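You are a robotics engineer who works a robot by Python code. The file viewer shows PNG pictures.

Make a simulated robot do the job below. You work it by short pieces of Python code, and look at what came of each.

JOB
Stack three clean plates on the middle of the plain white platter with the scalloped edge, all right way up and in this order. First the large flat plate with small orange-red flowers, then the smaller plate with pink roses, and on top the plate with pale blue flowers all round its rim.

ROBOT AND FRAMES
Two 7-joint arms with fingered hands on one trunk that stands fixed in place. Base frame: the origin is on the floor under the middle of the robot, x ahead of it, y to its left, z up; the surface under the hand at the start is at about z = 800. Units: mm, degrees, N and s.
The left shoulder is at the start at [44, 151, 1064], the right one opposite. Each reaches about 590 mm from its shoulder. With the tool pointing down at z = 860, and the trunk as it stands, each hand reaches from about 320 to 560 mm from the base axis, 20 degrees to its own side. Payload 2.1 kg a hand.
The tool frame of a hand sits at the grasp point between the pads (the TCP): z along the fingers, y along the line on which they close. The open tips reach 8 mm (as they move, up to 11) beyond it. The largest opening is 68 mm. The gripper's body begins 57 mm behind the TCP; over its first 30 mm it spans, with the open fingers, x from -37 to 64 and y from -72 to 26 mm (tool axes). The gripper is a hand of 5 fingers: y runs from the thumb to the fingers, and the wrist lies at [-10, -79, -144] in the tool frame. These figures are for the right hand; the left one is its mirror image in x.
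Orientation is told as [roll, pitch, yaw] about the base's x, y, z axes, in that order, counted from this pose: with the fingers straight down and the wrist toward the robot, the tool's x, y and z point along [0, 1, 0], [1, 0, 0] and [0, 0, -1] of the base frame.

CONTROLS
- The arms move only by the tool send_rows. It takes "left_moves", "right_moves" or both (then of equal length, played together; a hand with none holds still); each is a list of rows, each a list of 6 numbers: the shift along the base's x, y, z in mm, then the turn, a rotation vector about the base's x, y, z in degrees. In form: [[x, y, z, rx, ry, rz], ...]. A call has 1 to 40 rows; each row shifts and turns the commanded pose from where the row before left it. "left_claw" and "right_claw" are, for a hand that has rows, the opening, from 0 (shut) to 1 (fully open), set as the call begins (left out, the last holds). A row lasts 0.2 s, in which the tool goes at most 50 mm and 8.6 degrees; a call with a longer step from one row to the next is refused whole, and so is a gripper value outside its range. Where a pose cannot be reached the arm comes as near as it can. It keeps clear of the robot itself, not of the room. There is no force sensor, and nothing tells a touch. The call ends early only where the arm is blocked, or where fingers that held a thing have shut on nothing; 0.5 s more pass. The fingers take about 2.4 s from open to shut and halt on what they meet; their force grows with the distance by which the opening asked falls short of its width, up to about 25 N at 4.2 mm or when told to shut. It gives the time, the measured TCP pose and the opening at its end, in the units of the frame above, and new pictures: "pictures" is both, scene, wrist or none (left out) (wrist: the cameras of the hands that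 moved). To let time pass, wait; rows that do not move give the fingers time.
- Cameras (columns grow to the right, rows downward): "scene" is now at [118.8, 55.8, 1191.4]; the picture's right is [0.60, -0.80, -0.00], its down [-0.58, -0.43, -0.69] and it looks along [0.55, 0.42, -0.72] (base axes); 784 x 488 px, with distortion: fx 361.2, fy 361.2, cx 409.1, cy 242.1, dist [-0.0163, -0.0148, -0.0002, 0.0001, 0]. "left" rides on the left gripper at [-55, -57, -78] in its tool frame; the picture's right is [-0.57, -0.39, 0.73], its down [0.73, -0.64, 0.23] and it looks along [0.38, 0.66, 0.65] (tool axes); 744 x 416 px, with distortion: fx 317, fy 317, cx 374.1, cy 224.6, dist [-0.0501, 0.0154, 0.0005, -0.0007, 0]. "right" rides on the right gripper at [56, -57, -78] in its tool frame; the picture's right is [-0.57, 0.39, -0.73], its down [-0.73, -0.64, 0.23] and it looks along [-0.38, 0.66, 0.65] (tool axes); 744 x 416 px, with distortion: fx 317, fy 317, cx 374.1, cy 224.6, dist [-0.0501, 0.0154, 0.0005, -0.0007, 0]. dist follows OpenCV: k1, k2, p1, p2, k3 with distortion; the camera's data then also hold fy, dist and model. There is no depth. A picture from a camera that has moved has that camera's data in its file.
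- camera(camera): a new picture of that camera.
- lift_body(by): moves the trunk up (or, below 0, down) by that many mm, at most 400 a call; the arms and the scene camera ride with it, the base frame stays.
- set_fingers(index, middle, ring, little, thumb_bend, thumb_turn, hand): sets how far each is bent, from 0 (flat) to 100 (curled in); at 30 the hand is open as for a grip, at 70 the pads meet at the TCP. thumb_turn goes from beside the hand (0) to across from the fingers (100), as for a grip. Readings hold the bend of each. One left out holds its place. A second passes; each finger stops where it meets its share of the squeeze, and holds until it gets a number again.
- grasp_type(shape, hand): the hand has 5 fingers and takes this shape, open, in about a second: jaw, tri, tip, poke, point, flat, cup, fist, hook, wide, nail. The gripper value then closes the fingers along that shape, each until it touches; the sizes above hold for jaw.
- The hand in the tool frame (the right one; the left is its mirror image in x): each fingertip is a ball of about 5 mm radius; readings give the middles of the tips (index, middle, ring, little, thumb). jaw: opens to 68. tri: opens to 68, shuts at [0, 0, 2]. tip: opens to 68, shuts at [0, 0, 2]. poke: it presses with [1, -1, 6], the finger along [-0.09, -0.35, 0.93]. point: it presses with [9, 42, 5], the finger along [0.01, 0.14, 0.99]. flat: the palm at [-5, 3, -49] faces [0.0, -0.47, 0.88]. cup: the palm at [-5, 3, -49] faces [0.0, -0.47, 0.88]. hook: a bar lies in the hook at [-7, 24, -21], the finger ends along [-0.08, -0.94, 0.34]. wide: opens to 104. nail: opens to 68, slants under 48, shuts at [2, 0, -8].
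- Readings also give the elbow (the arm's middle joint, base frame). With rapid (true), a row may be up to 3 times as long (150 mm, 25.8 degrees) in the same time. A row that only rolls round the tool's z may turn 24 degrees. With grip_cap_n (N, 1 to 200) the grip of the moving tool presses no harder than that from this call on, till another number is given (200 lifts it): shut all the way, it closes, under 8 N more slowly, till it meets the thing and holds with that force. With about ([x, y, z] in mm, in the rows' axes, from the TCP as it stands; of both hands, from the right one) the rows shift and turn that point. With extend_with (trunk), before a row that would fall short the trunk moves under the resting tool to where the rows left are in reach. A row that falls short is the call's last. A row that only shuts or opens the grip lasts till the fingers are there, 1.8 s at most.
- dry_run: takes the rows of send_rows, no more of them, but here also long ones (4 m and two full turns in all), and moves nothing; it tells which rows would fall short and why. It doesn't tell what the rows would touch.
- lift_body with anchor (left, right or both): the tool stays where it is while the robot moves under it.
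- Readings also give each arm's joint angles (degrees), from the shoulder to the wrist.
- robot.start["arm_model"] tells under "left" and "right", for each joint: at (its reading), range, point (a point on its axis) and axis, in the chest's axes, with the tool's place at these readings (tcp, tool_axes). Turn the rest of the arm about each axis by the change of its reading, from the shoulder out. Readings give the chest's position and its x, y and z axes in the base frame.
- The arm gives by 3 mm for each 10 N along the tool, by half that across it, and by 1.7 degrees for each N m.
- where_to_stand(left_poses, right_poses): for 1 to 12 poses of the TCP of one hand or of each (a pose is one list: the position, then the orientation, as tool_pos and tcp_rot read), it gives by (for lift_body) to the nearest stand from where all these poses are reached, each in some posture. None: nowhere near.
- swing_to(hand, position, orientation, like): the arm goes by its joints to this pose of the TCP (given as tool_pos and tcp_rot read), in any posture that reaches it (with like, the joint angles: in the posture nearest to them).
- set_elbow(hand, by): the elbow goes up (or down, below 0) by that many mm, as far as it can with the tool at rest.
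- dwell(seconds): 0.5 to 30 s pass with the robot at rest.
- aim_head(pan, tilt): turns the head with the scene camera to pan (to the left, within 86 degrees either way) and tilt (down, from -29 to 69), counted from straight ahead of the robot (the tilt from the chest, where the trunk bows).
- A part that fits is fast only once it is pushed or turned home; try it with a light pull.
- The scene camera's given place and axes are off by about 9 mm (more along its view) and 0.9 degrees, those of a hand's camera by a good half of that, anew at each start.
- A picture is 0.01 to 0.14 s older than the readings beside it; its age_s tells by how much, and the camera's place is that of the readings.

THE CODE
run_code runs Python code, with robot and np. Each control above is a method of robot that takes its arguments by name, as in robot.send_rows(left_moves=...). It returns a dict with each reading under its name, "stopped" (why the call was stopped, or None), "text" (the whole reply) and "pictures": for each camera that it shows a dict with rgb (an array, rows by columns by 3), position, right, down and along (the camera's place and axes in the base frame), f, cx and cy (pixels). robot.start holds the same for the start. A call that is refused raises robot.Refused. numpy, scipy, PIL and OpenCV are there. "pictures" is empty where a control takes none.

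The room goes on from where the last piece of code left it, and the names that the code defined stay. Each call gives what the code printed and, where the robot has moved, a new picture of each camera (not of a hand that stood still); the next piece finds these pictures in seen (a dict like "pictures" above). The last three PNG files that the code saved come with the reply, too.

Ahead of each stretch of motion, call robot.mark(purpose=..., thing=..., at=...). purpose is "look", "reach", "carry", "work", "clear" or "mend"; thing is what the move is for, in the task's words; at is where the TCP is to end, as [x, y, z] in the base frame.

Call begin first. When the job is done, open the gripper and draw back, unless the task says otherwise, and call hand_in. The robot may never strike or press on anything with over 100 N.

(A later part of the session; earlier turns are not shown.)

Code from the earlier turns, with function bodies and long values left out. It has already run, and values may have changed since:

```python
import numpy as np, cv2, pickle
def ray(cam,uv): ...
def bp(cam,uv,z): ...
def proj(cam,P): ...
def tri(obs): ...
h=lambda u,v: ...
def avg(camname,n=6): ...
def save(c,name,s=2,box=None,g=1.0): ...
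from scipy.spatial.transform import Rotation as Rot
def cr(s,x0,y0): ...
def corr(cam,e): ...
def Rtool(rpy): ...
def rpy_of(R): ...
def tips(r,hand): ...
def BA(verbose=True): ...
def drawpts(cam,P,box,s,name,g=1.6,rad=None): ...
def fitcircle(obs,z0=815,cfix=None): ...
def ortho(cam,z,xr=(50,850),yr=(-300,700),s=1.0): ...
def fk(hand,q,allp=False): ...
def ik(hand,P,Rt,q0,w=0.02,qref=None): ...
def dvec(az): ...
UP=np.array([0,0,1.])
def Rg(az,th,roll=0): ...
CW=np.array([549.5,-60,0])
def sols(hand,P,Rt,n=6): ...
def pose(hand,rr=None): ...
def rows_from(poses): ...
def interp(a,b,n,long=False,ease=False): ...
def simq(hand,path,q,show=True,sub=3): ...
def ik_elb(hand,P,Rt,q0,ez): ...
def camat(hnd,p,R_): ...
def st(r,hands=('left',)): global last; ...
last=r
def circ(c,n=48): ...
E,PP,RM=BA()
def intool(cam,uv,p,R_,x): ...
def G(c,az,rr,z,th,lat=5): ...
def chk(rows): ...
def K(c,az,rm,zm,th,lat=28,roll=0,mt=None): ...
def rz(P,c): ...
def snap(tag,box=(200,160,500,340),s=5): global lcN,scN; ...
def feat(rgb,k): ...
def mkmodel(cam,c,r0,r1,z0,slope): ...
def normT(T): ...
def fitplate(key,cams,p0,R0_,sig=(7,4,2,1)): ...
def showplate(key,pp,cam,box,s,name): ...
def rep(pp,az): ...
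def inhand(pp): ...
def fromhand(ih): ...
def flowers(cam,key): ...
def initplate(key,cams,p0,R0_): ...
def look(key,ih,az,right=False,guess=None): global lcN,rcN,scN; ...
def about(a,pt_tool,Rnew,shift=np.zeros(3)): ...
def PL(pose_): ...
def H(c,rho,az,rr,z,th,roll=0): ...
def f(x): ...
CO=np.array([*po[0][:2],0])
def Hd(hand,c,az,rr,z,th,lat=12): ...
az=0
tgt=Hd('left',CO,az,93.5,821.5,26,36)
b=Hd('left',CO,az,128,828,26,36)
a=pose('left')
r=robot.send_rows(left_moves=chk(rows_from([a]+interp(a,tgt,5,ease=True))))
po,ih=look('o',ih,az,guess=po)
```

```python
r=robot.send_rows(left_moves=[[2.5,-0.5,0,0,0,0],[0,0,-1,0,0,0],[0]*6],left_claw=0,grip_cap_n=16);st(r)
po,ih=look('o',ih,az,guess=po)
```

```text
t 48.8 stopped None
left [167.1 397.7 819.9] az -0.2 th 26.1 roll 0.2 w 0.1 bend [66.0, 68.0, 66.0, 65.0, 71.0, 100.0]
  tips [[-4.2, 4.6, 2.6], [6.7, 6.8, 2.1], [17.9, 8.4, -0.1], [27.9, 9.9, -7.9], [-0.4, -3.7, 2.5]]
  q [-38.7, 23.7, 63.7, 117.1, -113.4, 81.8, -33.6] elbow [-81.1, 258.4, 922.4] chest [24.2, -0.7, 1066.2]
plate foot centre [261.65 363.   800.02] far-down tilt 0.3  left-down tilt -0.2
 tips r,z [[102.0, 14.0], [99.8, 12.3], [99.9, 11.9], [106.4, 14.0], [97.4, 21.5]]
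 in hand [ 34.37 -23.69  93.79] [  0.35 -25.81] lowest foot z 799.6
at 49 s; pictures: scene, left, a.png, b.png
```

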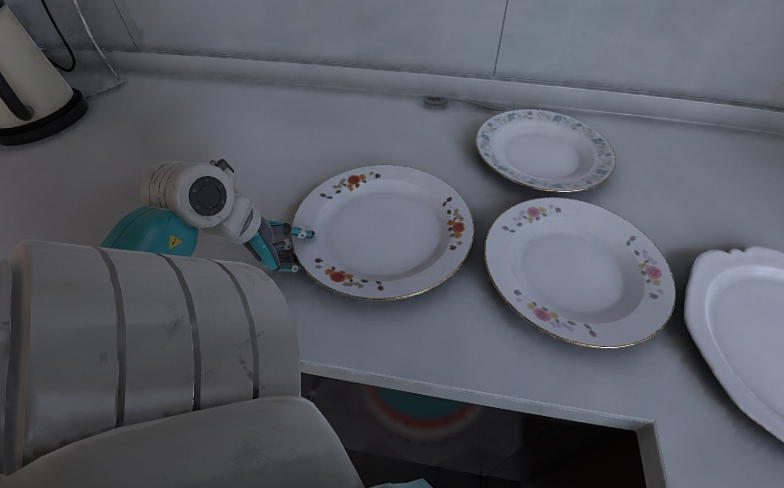

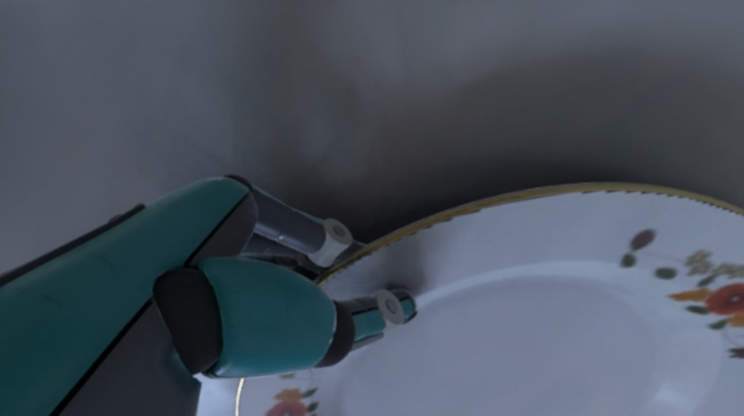

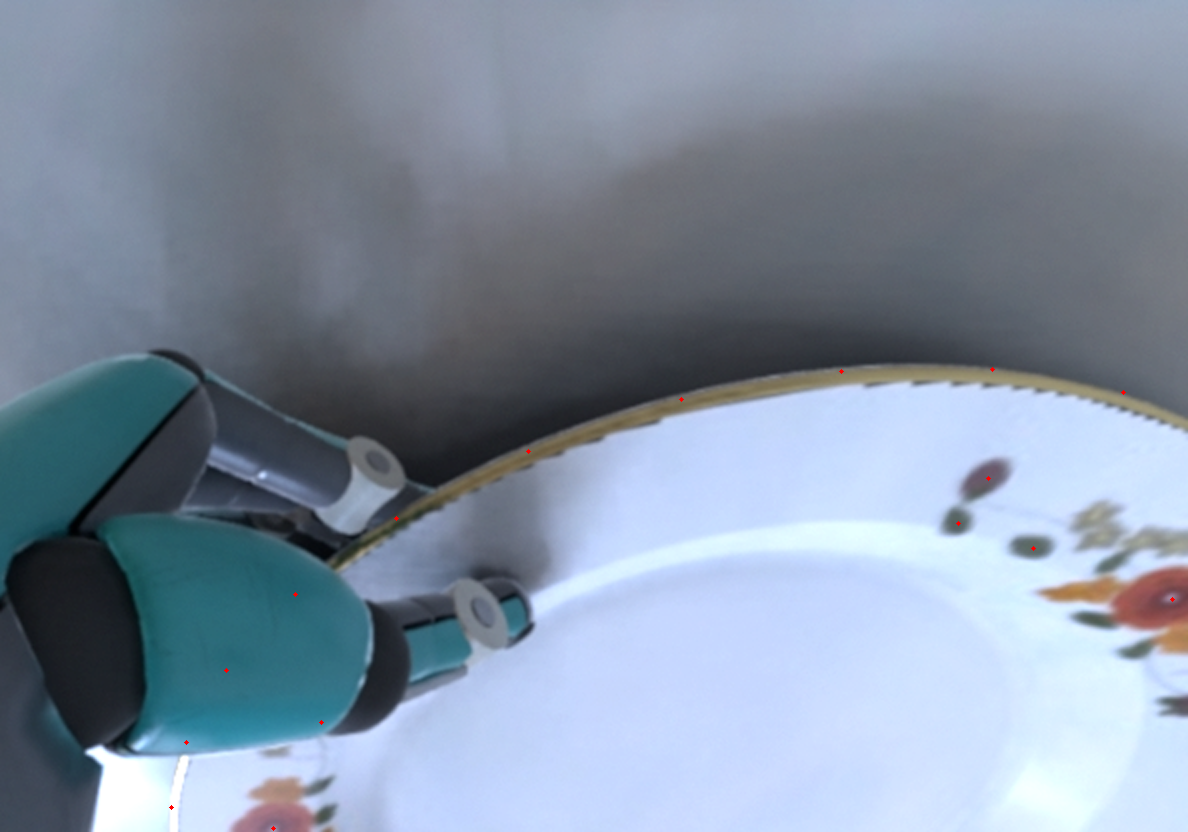

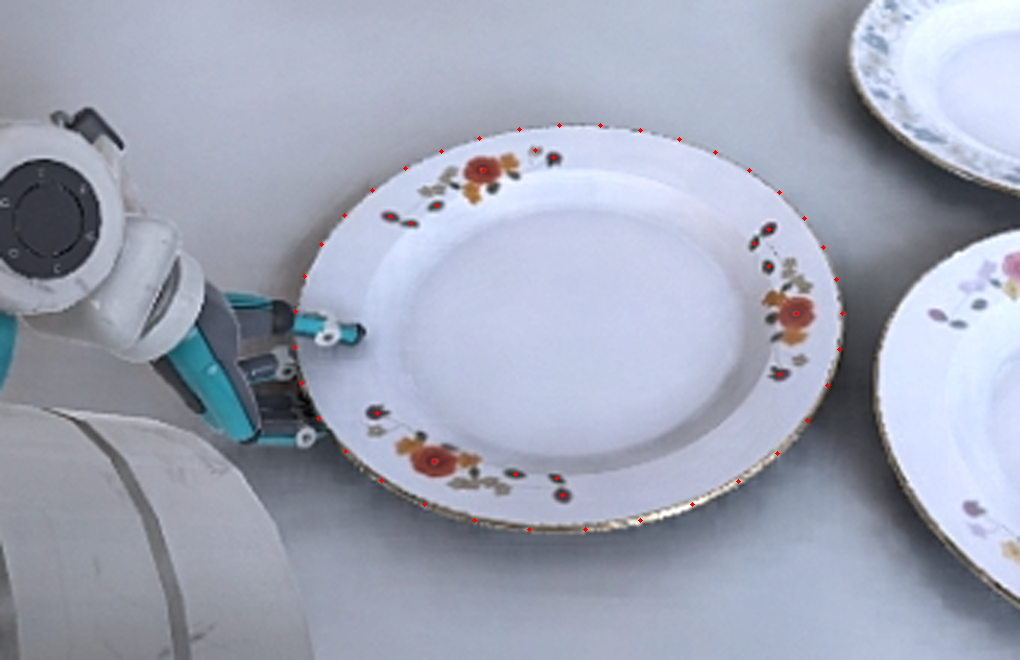

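```python
robot.mark(purpose='carry',thing='large flat plate with small orange-red flowers',at=[481,12,865])
a=pose('left');b=(a[0]+UP*25,Rg(az,-12))
r=robot.send_rows(left_moves=chk(rows_from([a]+interp(a,b,8,ease=True))));st(r)
po,ih=look('o',ih,az,guess=(po[0]+UP*12,po[1]))
```

```text
t 50.9 stopped None
left [167.2 397.7 845.5] az 0.3 th -11.3 roll -0.3 w 1.1 bend [65.0, 66.0, 67.0, 71.0, 71.0, 100.0]
  tips [[-3.4, 6.3, 4.2], [4.7, 8.2, 2.2], [17.9, 7.8, 0.0], [28.5, 3.8, -9.3], [-0.4, -3.7, 2.5]]
  q [-28.4, 6.5, 72.9, 106.5, -86.6, 69.8, -69.0] elbow [-72.6, 202.0, 883.8] chest [26.0, 0.2, 1067.4]
plate foot centre [265.56 370.45 825.16] far-down tilt -1.1  left-down tilt -1.3
 tips r,z [[97.8, 16.1], [97.1, 14.0], [97.0, 14.3], [106.3, 16.7], [100.2, 25.7]]
 in hand [27.94 39.02 92.34] [ 0.99 10.16] lowest foot z 823.0
at 51 s; pictures: scene, left, a.png, b.png
```

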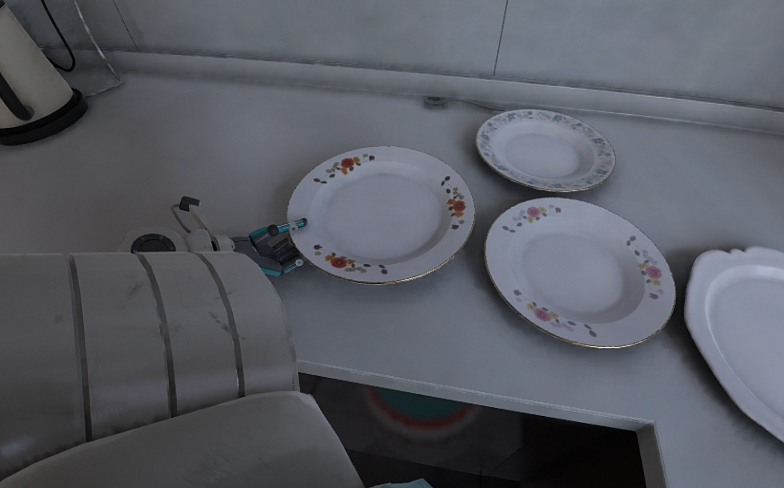

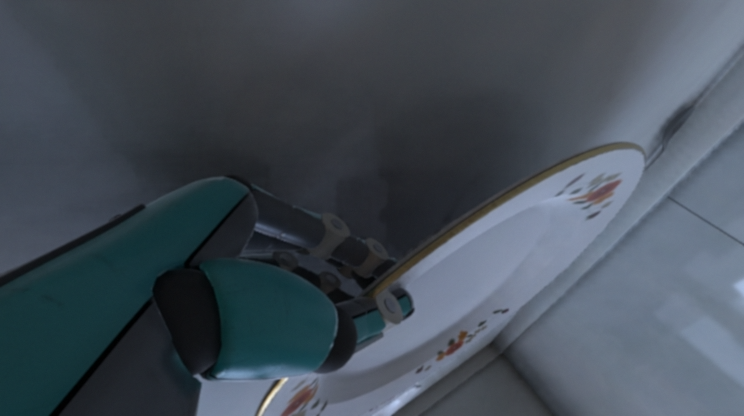

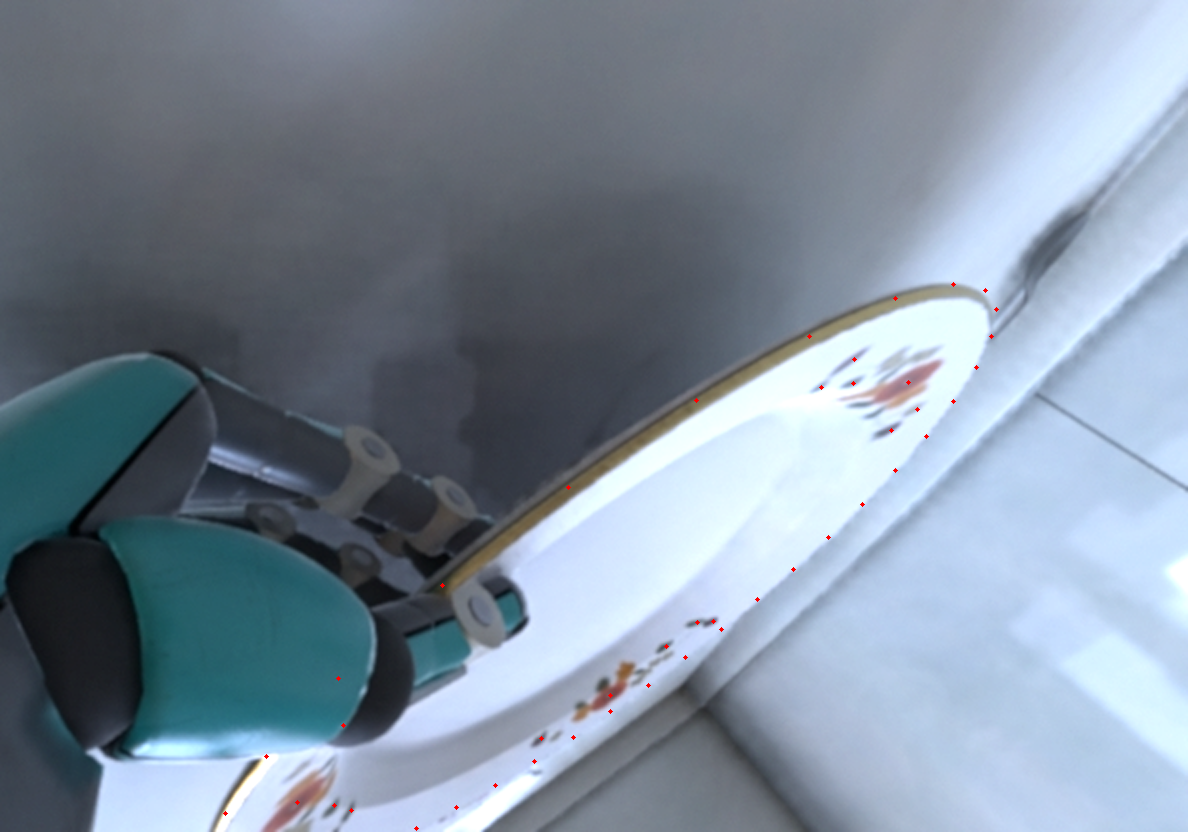

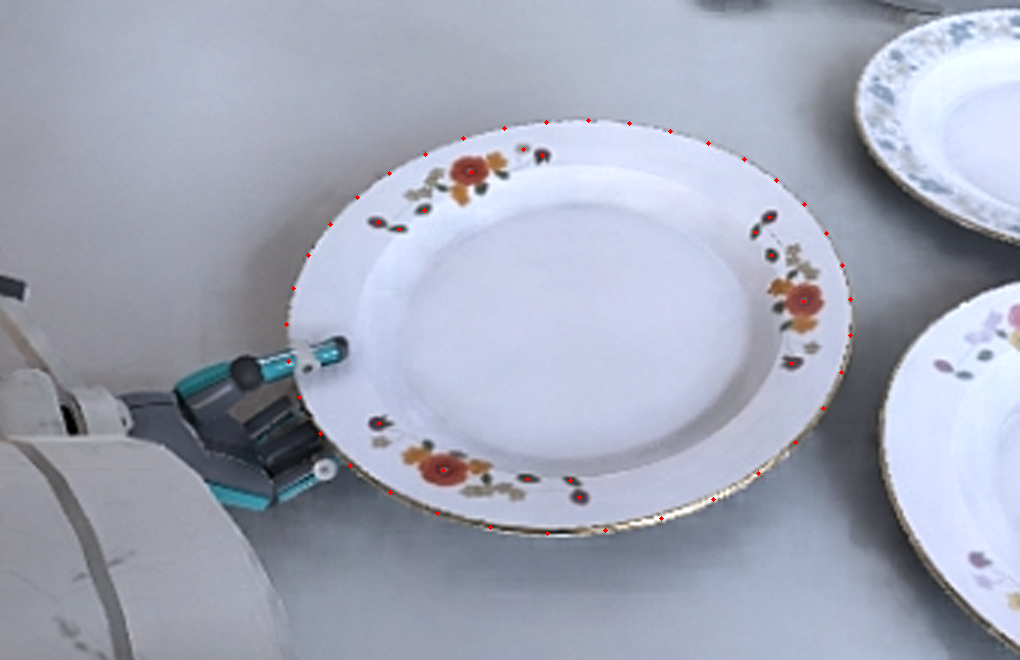

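```python
from scipy.interpolate import CubicSpline,PchipInterpolator
def tool_for(ih,c,az,th,ztcp,roll=0):
    R_=Rg(az,th,roll);off=R_@ih[0];return (np.array([c[0]-off[0],c[1]-off[1],ztcp]),R_)
def azth(R_):
    z=R_[:,2];return np.degrees(np.arctan2(z[1],z[0])),np.degrees(-np.arcsin(z[2]))
def smooth(keys,n,wrot=3.0):
    # keys: list of poses (no roll); flowing path with eased speed
    V=np.array([[*p,*azth(R_)] for p,R_ in keys])
    d=np.r_[0,np.cumsum(np.linalg.norm(np.diff(V,axis=0)*[1,1,1,wrot,wrot],axis=1))]
    sp=PchipInterpolator(d,V);v=np.minimum(np.minimum(np.arange(n)+.7,n-np.arange(n)-.3),max(1.5,n/5));s=np.cumsum(v)/v.sum()*d[-1]
    return [keys[0]]+[(w[:3],Rg(w[3],w[4])) for w in sp(s)]
r=robot.aim_head(pan=10,tilt=46);st(r)
a=pose('left')
keys=[a,tool_for(ih,(285,372),-1,-10,888),tool_for(ih,(430,295),-12,-10,897),tool_for(ih,(525,120),-26,-10,897),tool_for(ih,CW,-33,-8,892)]
L=chk(rows_from(smooth(keys,30)));print(np.linalg.norm(np.array(L)[:,:3],axis=1).round(0))
d=robot.dry_run(left_moves=L);print(d['text'])
lcN=avg('left',2);pp=fitplate('o',[corr(lcN,E['left'])],*fromhand(ih),sig=(3,1.5));rep(pp,0)
if 'every row is in reach' in d['text']:
    r=robot.send_rows(left_moves=L);st(r);az=-33
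    po,ih=look('o',ih,az,right=True)
```

```text
t 52.4 stopped None
left [167.2 397.6 845.5] az 0.3 th -11.2 roll -0.4 w 2.2 bend [67.0, 67.0, 68.0, 71.0, 70.0, 100.0]
  tips [[-4.8, 5.2, 3.8], [9.2, 8.1, 1.8], [17.9, 7.8, 0.0], [27.0, 4.6, -9.4], [0.4, -5.2, 1.7]]
  q [-28.5, 6.6, 72.9, 106.5, -86.6, 69.8, -69.0] elbow [-72.6, 202.0, 883.8] chest [26.1, 0.1, 1067.4]
[ 3.  8. 13. 15. 12. 17. 23. 26. 27. 27. 25. 22. 22. 23. 24. 25. 25. 25. 24. 23. 23. 23. 24. 24. 23. 19. 15. 11.  7.  3.]
every row is in reach
left fingertips at the last pose, as now bent (base frame): [[489.0, 18.0, 889.0], [481.0, 7.0, 886.0], [475.0, 1.0, 886.0], [462.0, -2.0, 887.0], [485.0, 16.0, 899.0]]
plate foot centre [263.92 364.35 826.01] far-down tilt -1.0  left-down tilt -0.4
 tips r,z [[99.4, 16.5], [96.2, 13.3], [96.1, 13.3], [104.8, 14.8], [101.1, 26.4]]
t 58.8 stopped None
left [484.7  15.8 894. ] az -32.8 th -8.8 roll 0.1 w 2.5 bend [67.0, 67.0, 66.0, 71.0, 71.0, 100.0]
  tips [[-3.5, 6.6, 3.6], [4.1, 8.3, 0.8], [19.1, 8.1, -0.5], [26.2, 4.2, -8.2], [0.4, -3.6, 2.2]]
  q [37.4, 13.0, -29.8, 93.0, -152.0, 51.5, -0.4] elbow [174.8, 187.8, 893.1] chest [28.3, -1.0, 1065.7]
plate foot centre [547.18 -60.81 867.62] far-down tilt 2.6  left-down tilt -2.3
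 tips r,z [[96.7, 15.0], [96.5, 13.1], [94.8, 13.7], [102.4, 16.3], [98.7, 24.9]]
 in hand [30.51 40.49 88.87] [ 2.37 11.36] lowest foot z 863.3
at 59 s; pictures: scene, left, a.png, b.png, c.png
```

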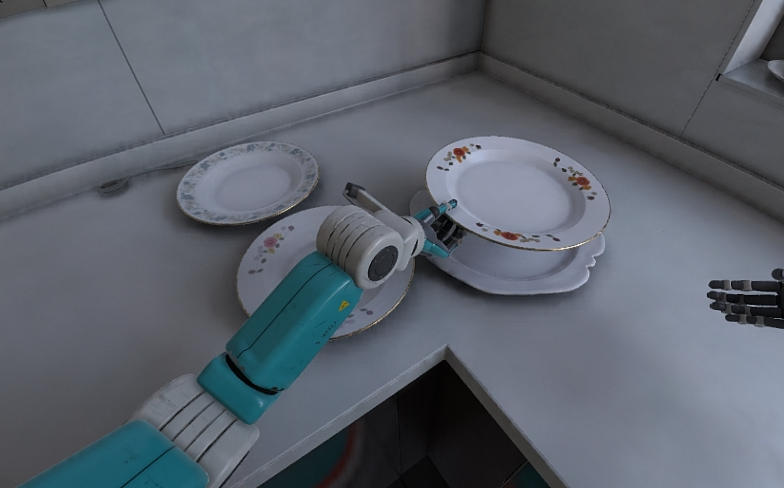

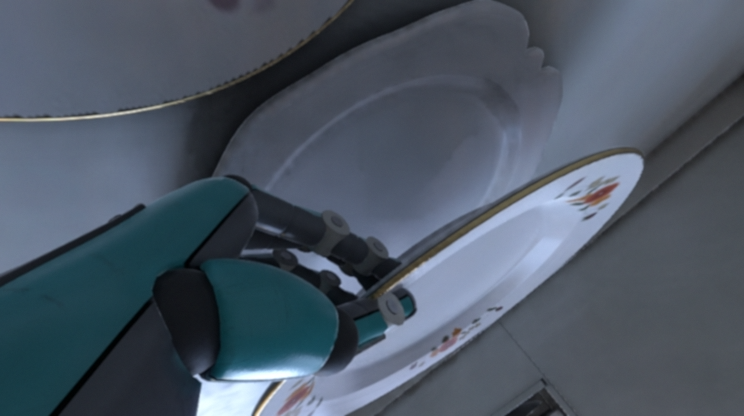

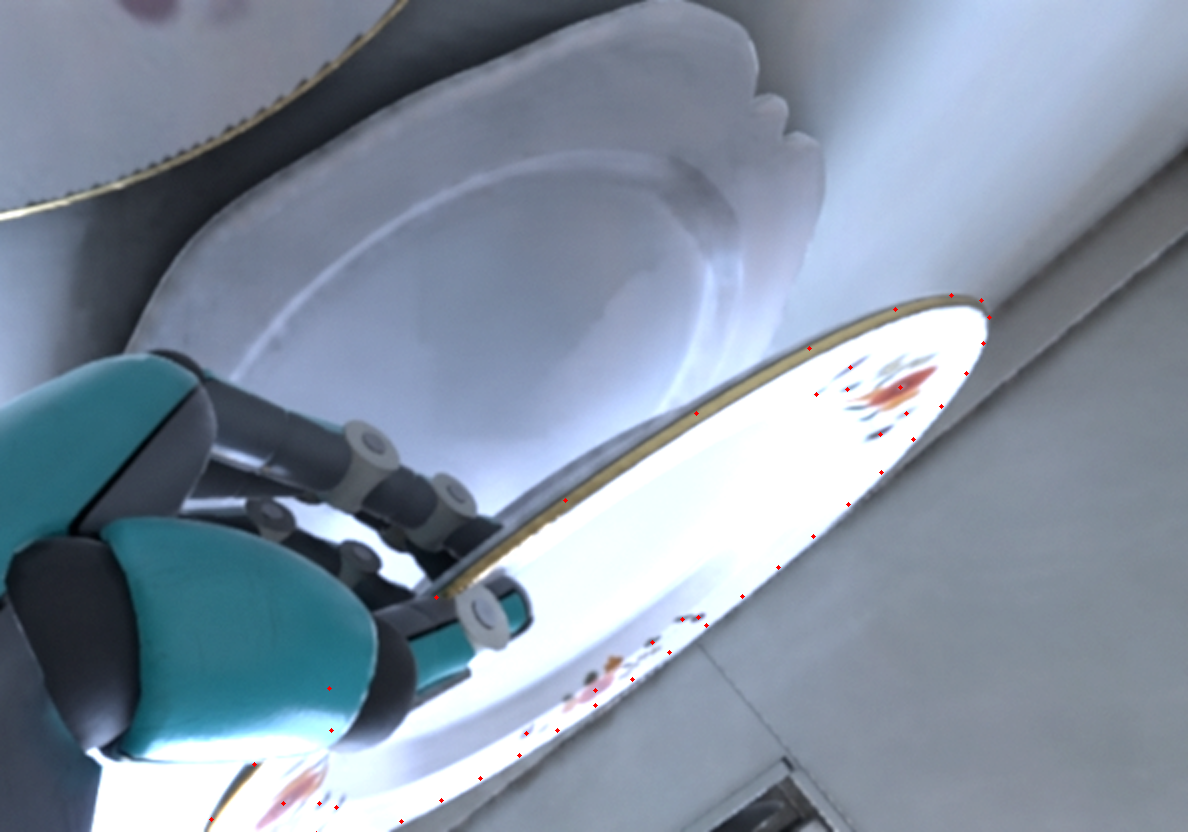

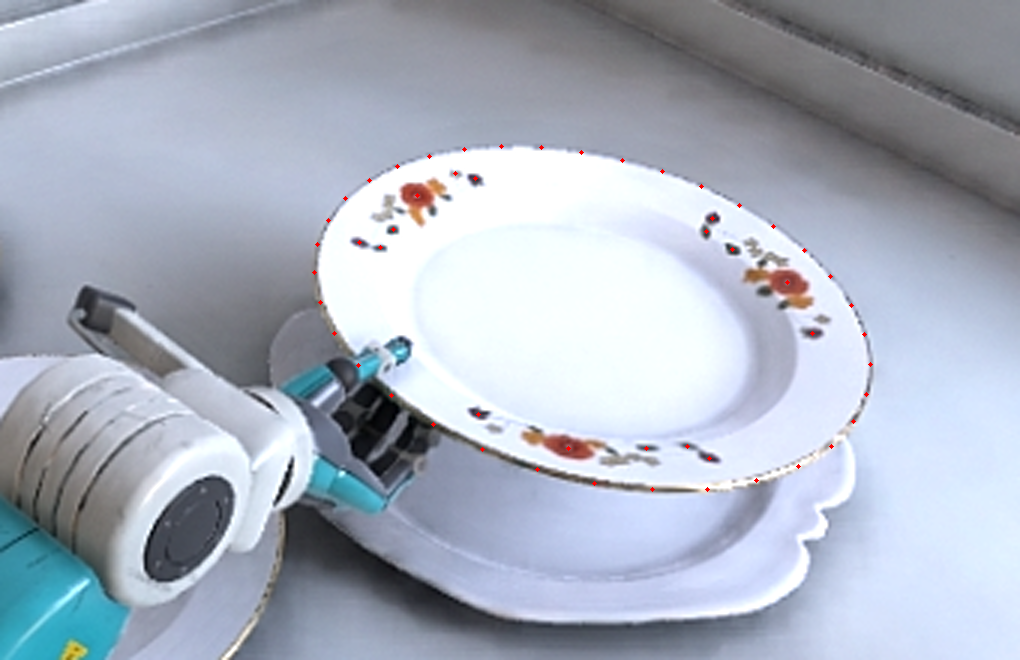

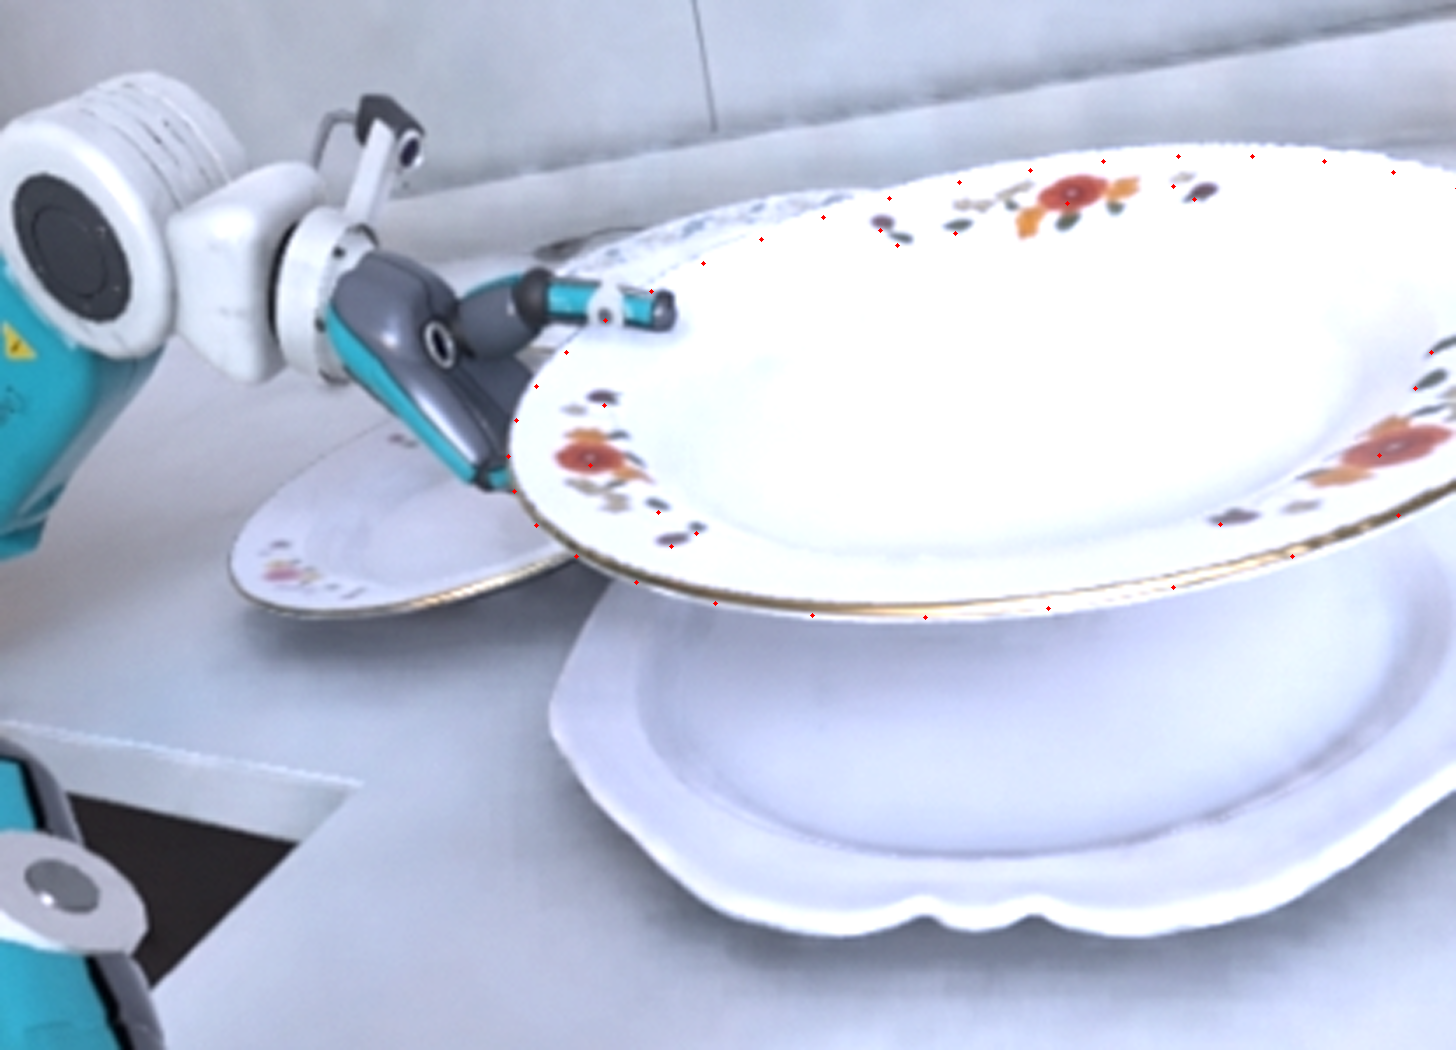

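```python
az=-27;rho=az-19
a=pose('left');c=CW+dvec(rho)*6
k1=tool_for(ih,c,az,-1,868);k2=tool_for(ih,c,az,1,861);k3=(k2[0]+UP*0,Rg(az,27))
L=chk(rows_from(smooth([a,k1,k2,k3],14,wrot=1.2)));print(np.array(L).round(1))
d=robot.dry_run(left_moves=L);print(d['text'])
if 'every row is in reach' in d['text']:
    robot.mark(purpose='carry',thing='large flat plate with small orange-red flowers',at=[float(v) for v in k3[0]])
    g=(k2[0]+k2[1]@ih[0],k2[1]@ih[1])
    r=robot.send_rows(left_moves=L);st(r)
    po,ih=look('o',ih,rho,right=True,guess=g)
```

```text
[[ 0.1 -0.9 -1.1  0.3  0.3  0.5]
 [ 0.2 -2.2 -2.8  0.5  0.7  1.1]
 [ 0.4 -3.  -4.7  0.7  1.2  1.6]
 [ 0.6 -2.6 -5.   0.7  1.3  1.3]
 [ 0.7 -2.  -5.1  0.7  1.3  0.9]
 [ 0.7 -1.3 -5.3  0.7  1.4  0.4]
 [ 1.  -0.8 -6.3  0.7  1.3  0. ]
 [ 0.5 -0.2 -2.6  0.9  1.8  0. ]
 [ 0.   0.   0.   1.4  2.8 -0. ]
 [ 0.   0.   0.   1.9  3.8  0. ]
 [ 0.   0.   0.   2.4  4.7  0. ]
 [ 0.   0.   0.   2.8  5.5 -0. ]
 [ 0.   0.   0.   2.   3.9  0. ]
 [ 0.   0.   0.   0.9  1.7  0. ]]
every row is in reach
left fingertips at the last pose, as now bent (base frame): [[489.0, 7.0, 854.0], [484.0, 1.0, 852.0], [476.0, -11.0, 853.0], [468.0, -16.0, 860.0], [491.0, 2.0, 863.0]]
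t 62.3 stopped None
left [487.6   1.6 859.8] az -27.3 th 26.1 roll 0.4 w 0.1 bend [68.0, 69.0, 69.0, 70.0, 70.0, 100.0]
  tips [[-9.1, 4.3, 3.1], [8.5, 6.0, 1.5], [18.1, 7.4, 0.4], [28.2, 5.0, -7.6], [-0.4, -3.8, 3.0]]
  q [66.5, 10.0, -55.6, 69.0, -136.4, 76.7, 18.5] elbow [239.2, 168.8, 967.7] chest [28.0, -1.2, 1065.4]
plate foot centre [556.26 -65.91 823.34] far-down tilt 10.1  left-down tilt 4.6
 tips r,z [[102.4, 13.9], [99.3, 12.4], [99.3, 11.2], [105.8, 15.5], [97.6, 21.6]]
 in hand [28.57 -7.52 98.64] [ -0.75 -15.04] lowest foot z 809.5
at 62 s; pictures: scene, left, a.png, b.png, c.png
```

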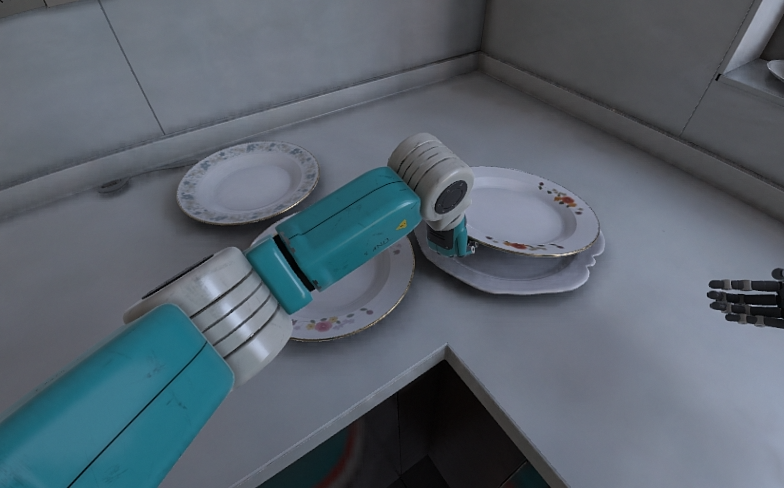

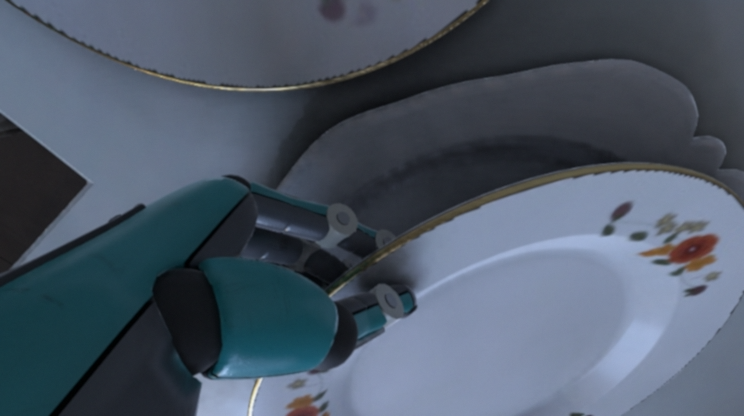

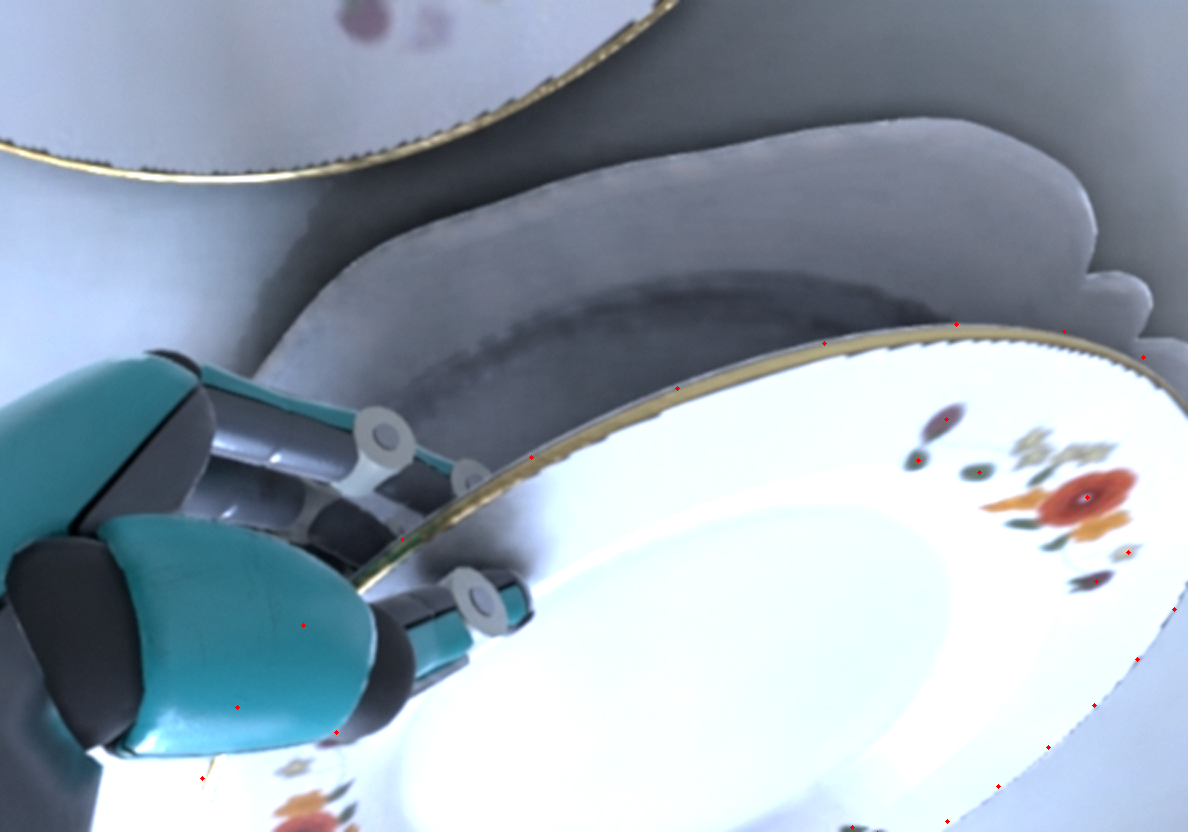

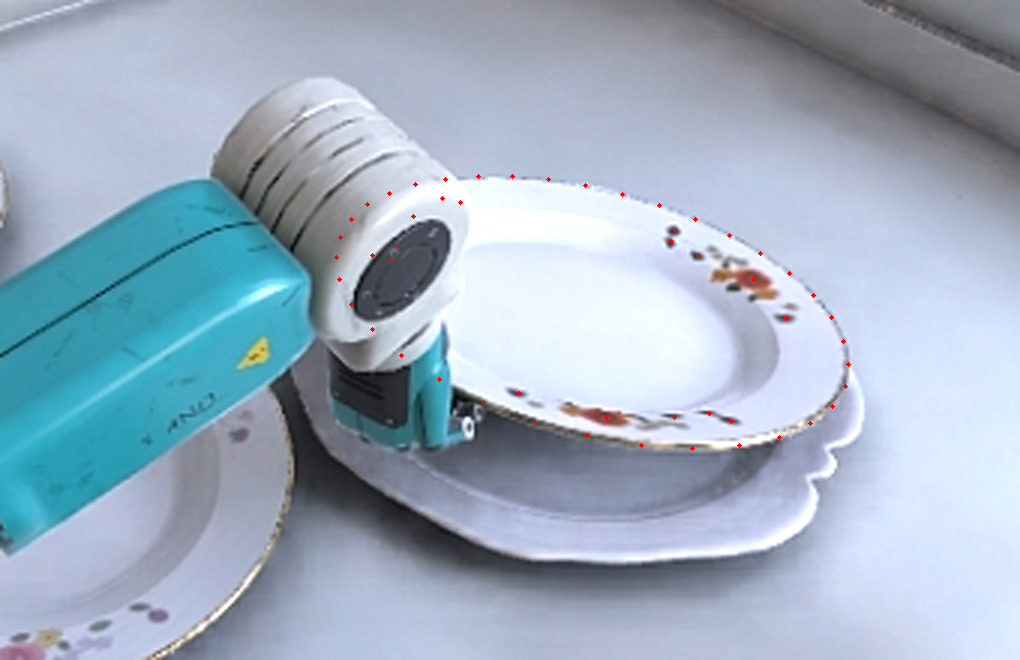

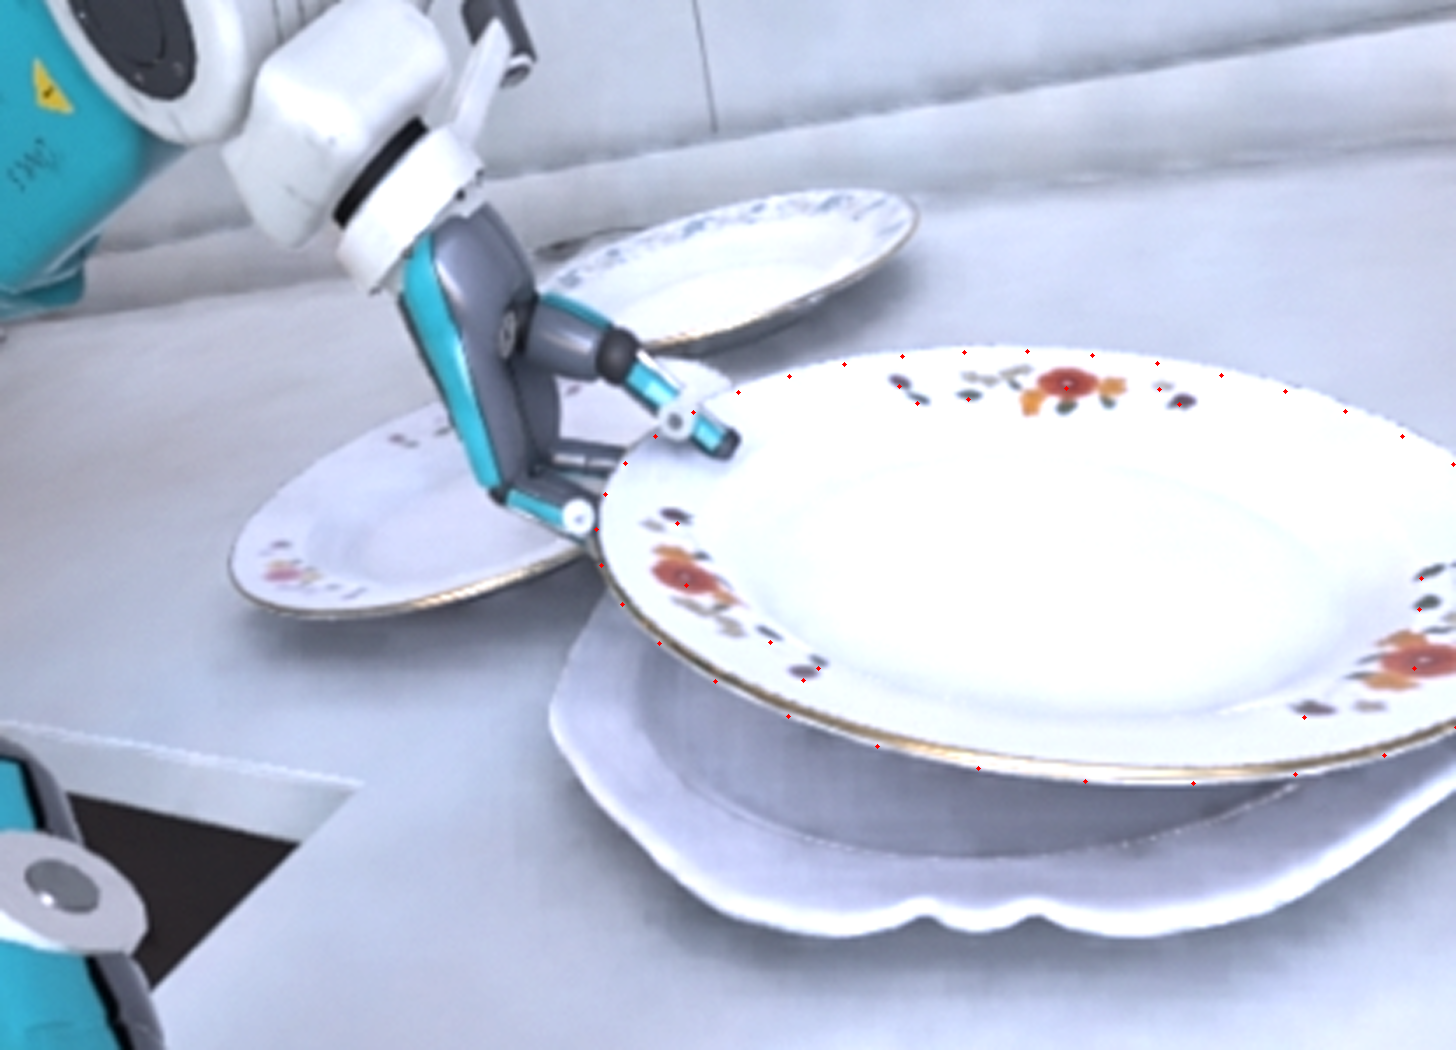

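```python
robot.mark(purpose='clear',thing='large flat plate with small orange-red flowers',at=[455,30,870])
r=robot.send_rows(left_moves=[[0]*6],left_claw=0.88);st(r);print(rz(tips(r,'left'),CW))
def flat(pp,z,dxy=(0,0)):
    n=pp[1][:,2];v=np.cross(n,UP);Rf=Rot.from_rotvec(v/np.linalg.norm(v)*np.arccos(n[2])).as_matrix()
    return np.array([pp[0][0]+dxy[0],pp[0][1]+dxy[1],z]),Rf@pp[1]
po,ih=look('o',ih,rho,right=True,guess=flat(po,812,(-3,3)))
```

```text
t 63.8 stopped None
left [489.9   2.4 859.4] az -27.5 th 26.9 roll 0.3 w 59.6 bend [34.0, 35.0, 34.0, 26.0, 36.0, 98.0]
  tips [[-3.9, 34.7, 4.3], [7.5, 35.1, 1.6], [18.7, 35.9, 0.0], [28.5, 39.9, -13.7], [0.0, -34.8, 2.0]]
  q [67.0, 9.4, -55.8, 67.7, -136.1, 77.1, 18.0] elbow [241.1, 166.0, 968.4] chest [27.9, -1.0, 1065.4]
[[ 98.73 826.49]
 [ 98.2  827.41]
 [ 98.27 827.47]
 [111.87 830.15]
 [ 70.01 889.53]]
plate foot centre [557.03 -66.65 812.38] far-down tilt 2.2  left-down tilt -0.6
 tips r,z [[109.2, 10.0], [108.7, 11.1], [108.7, 11.3], [122.1, 13.7], [82.9, 74.0]]
 in hand [ 30.29   0.74 102.79] [  1.57 -25.02] lowest foot z 809.5
at 64 s; pictures: scene, left, a.png, b.png, c.png
```

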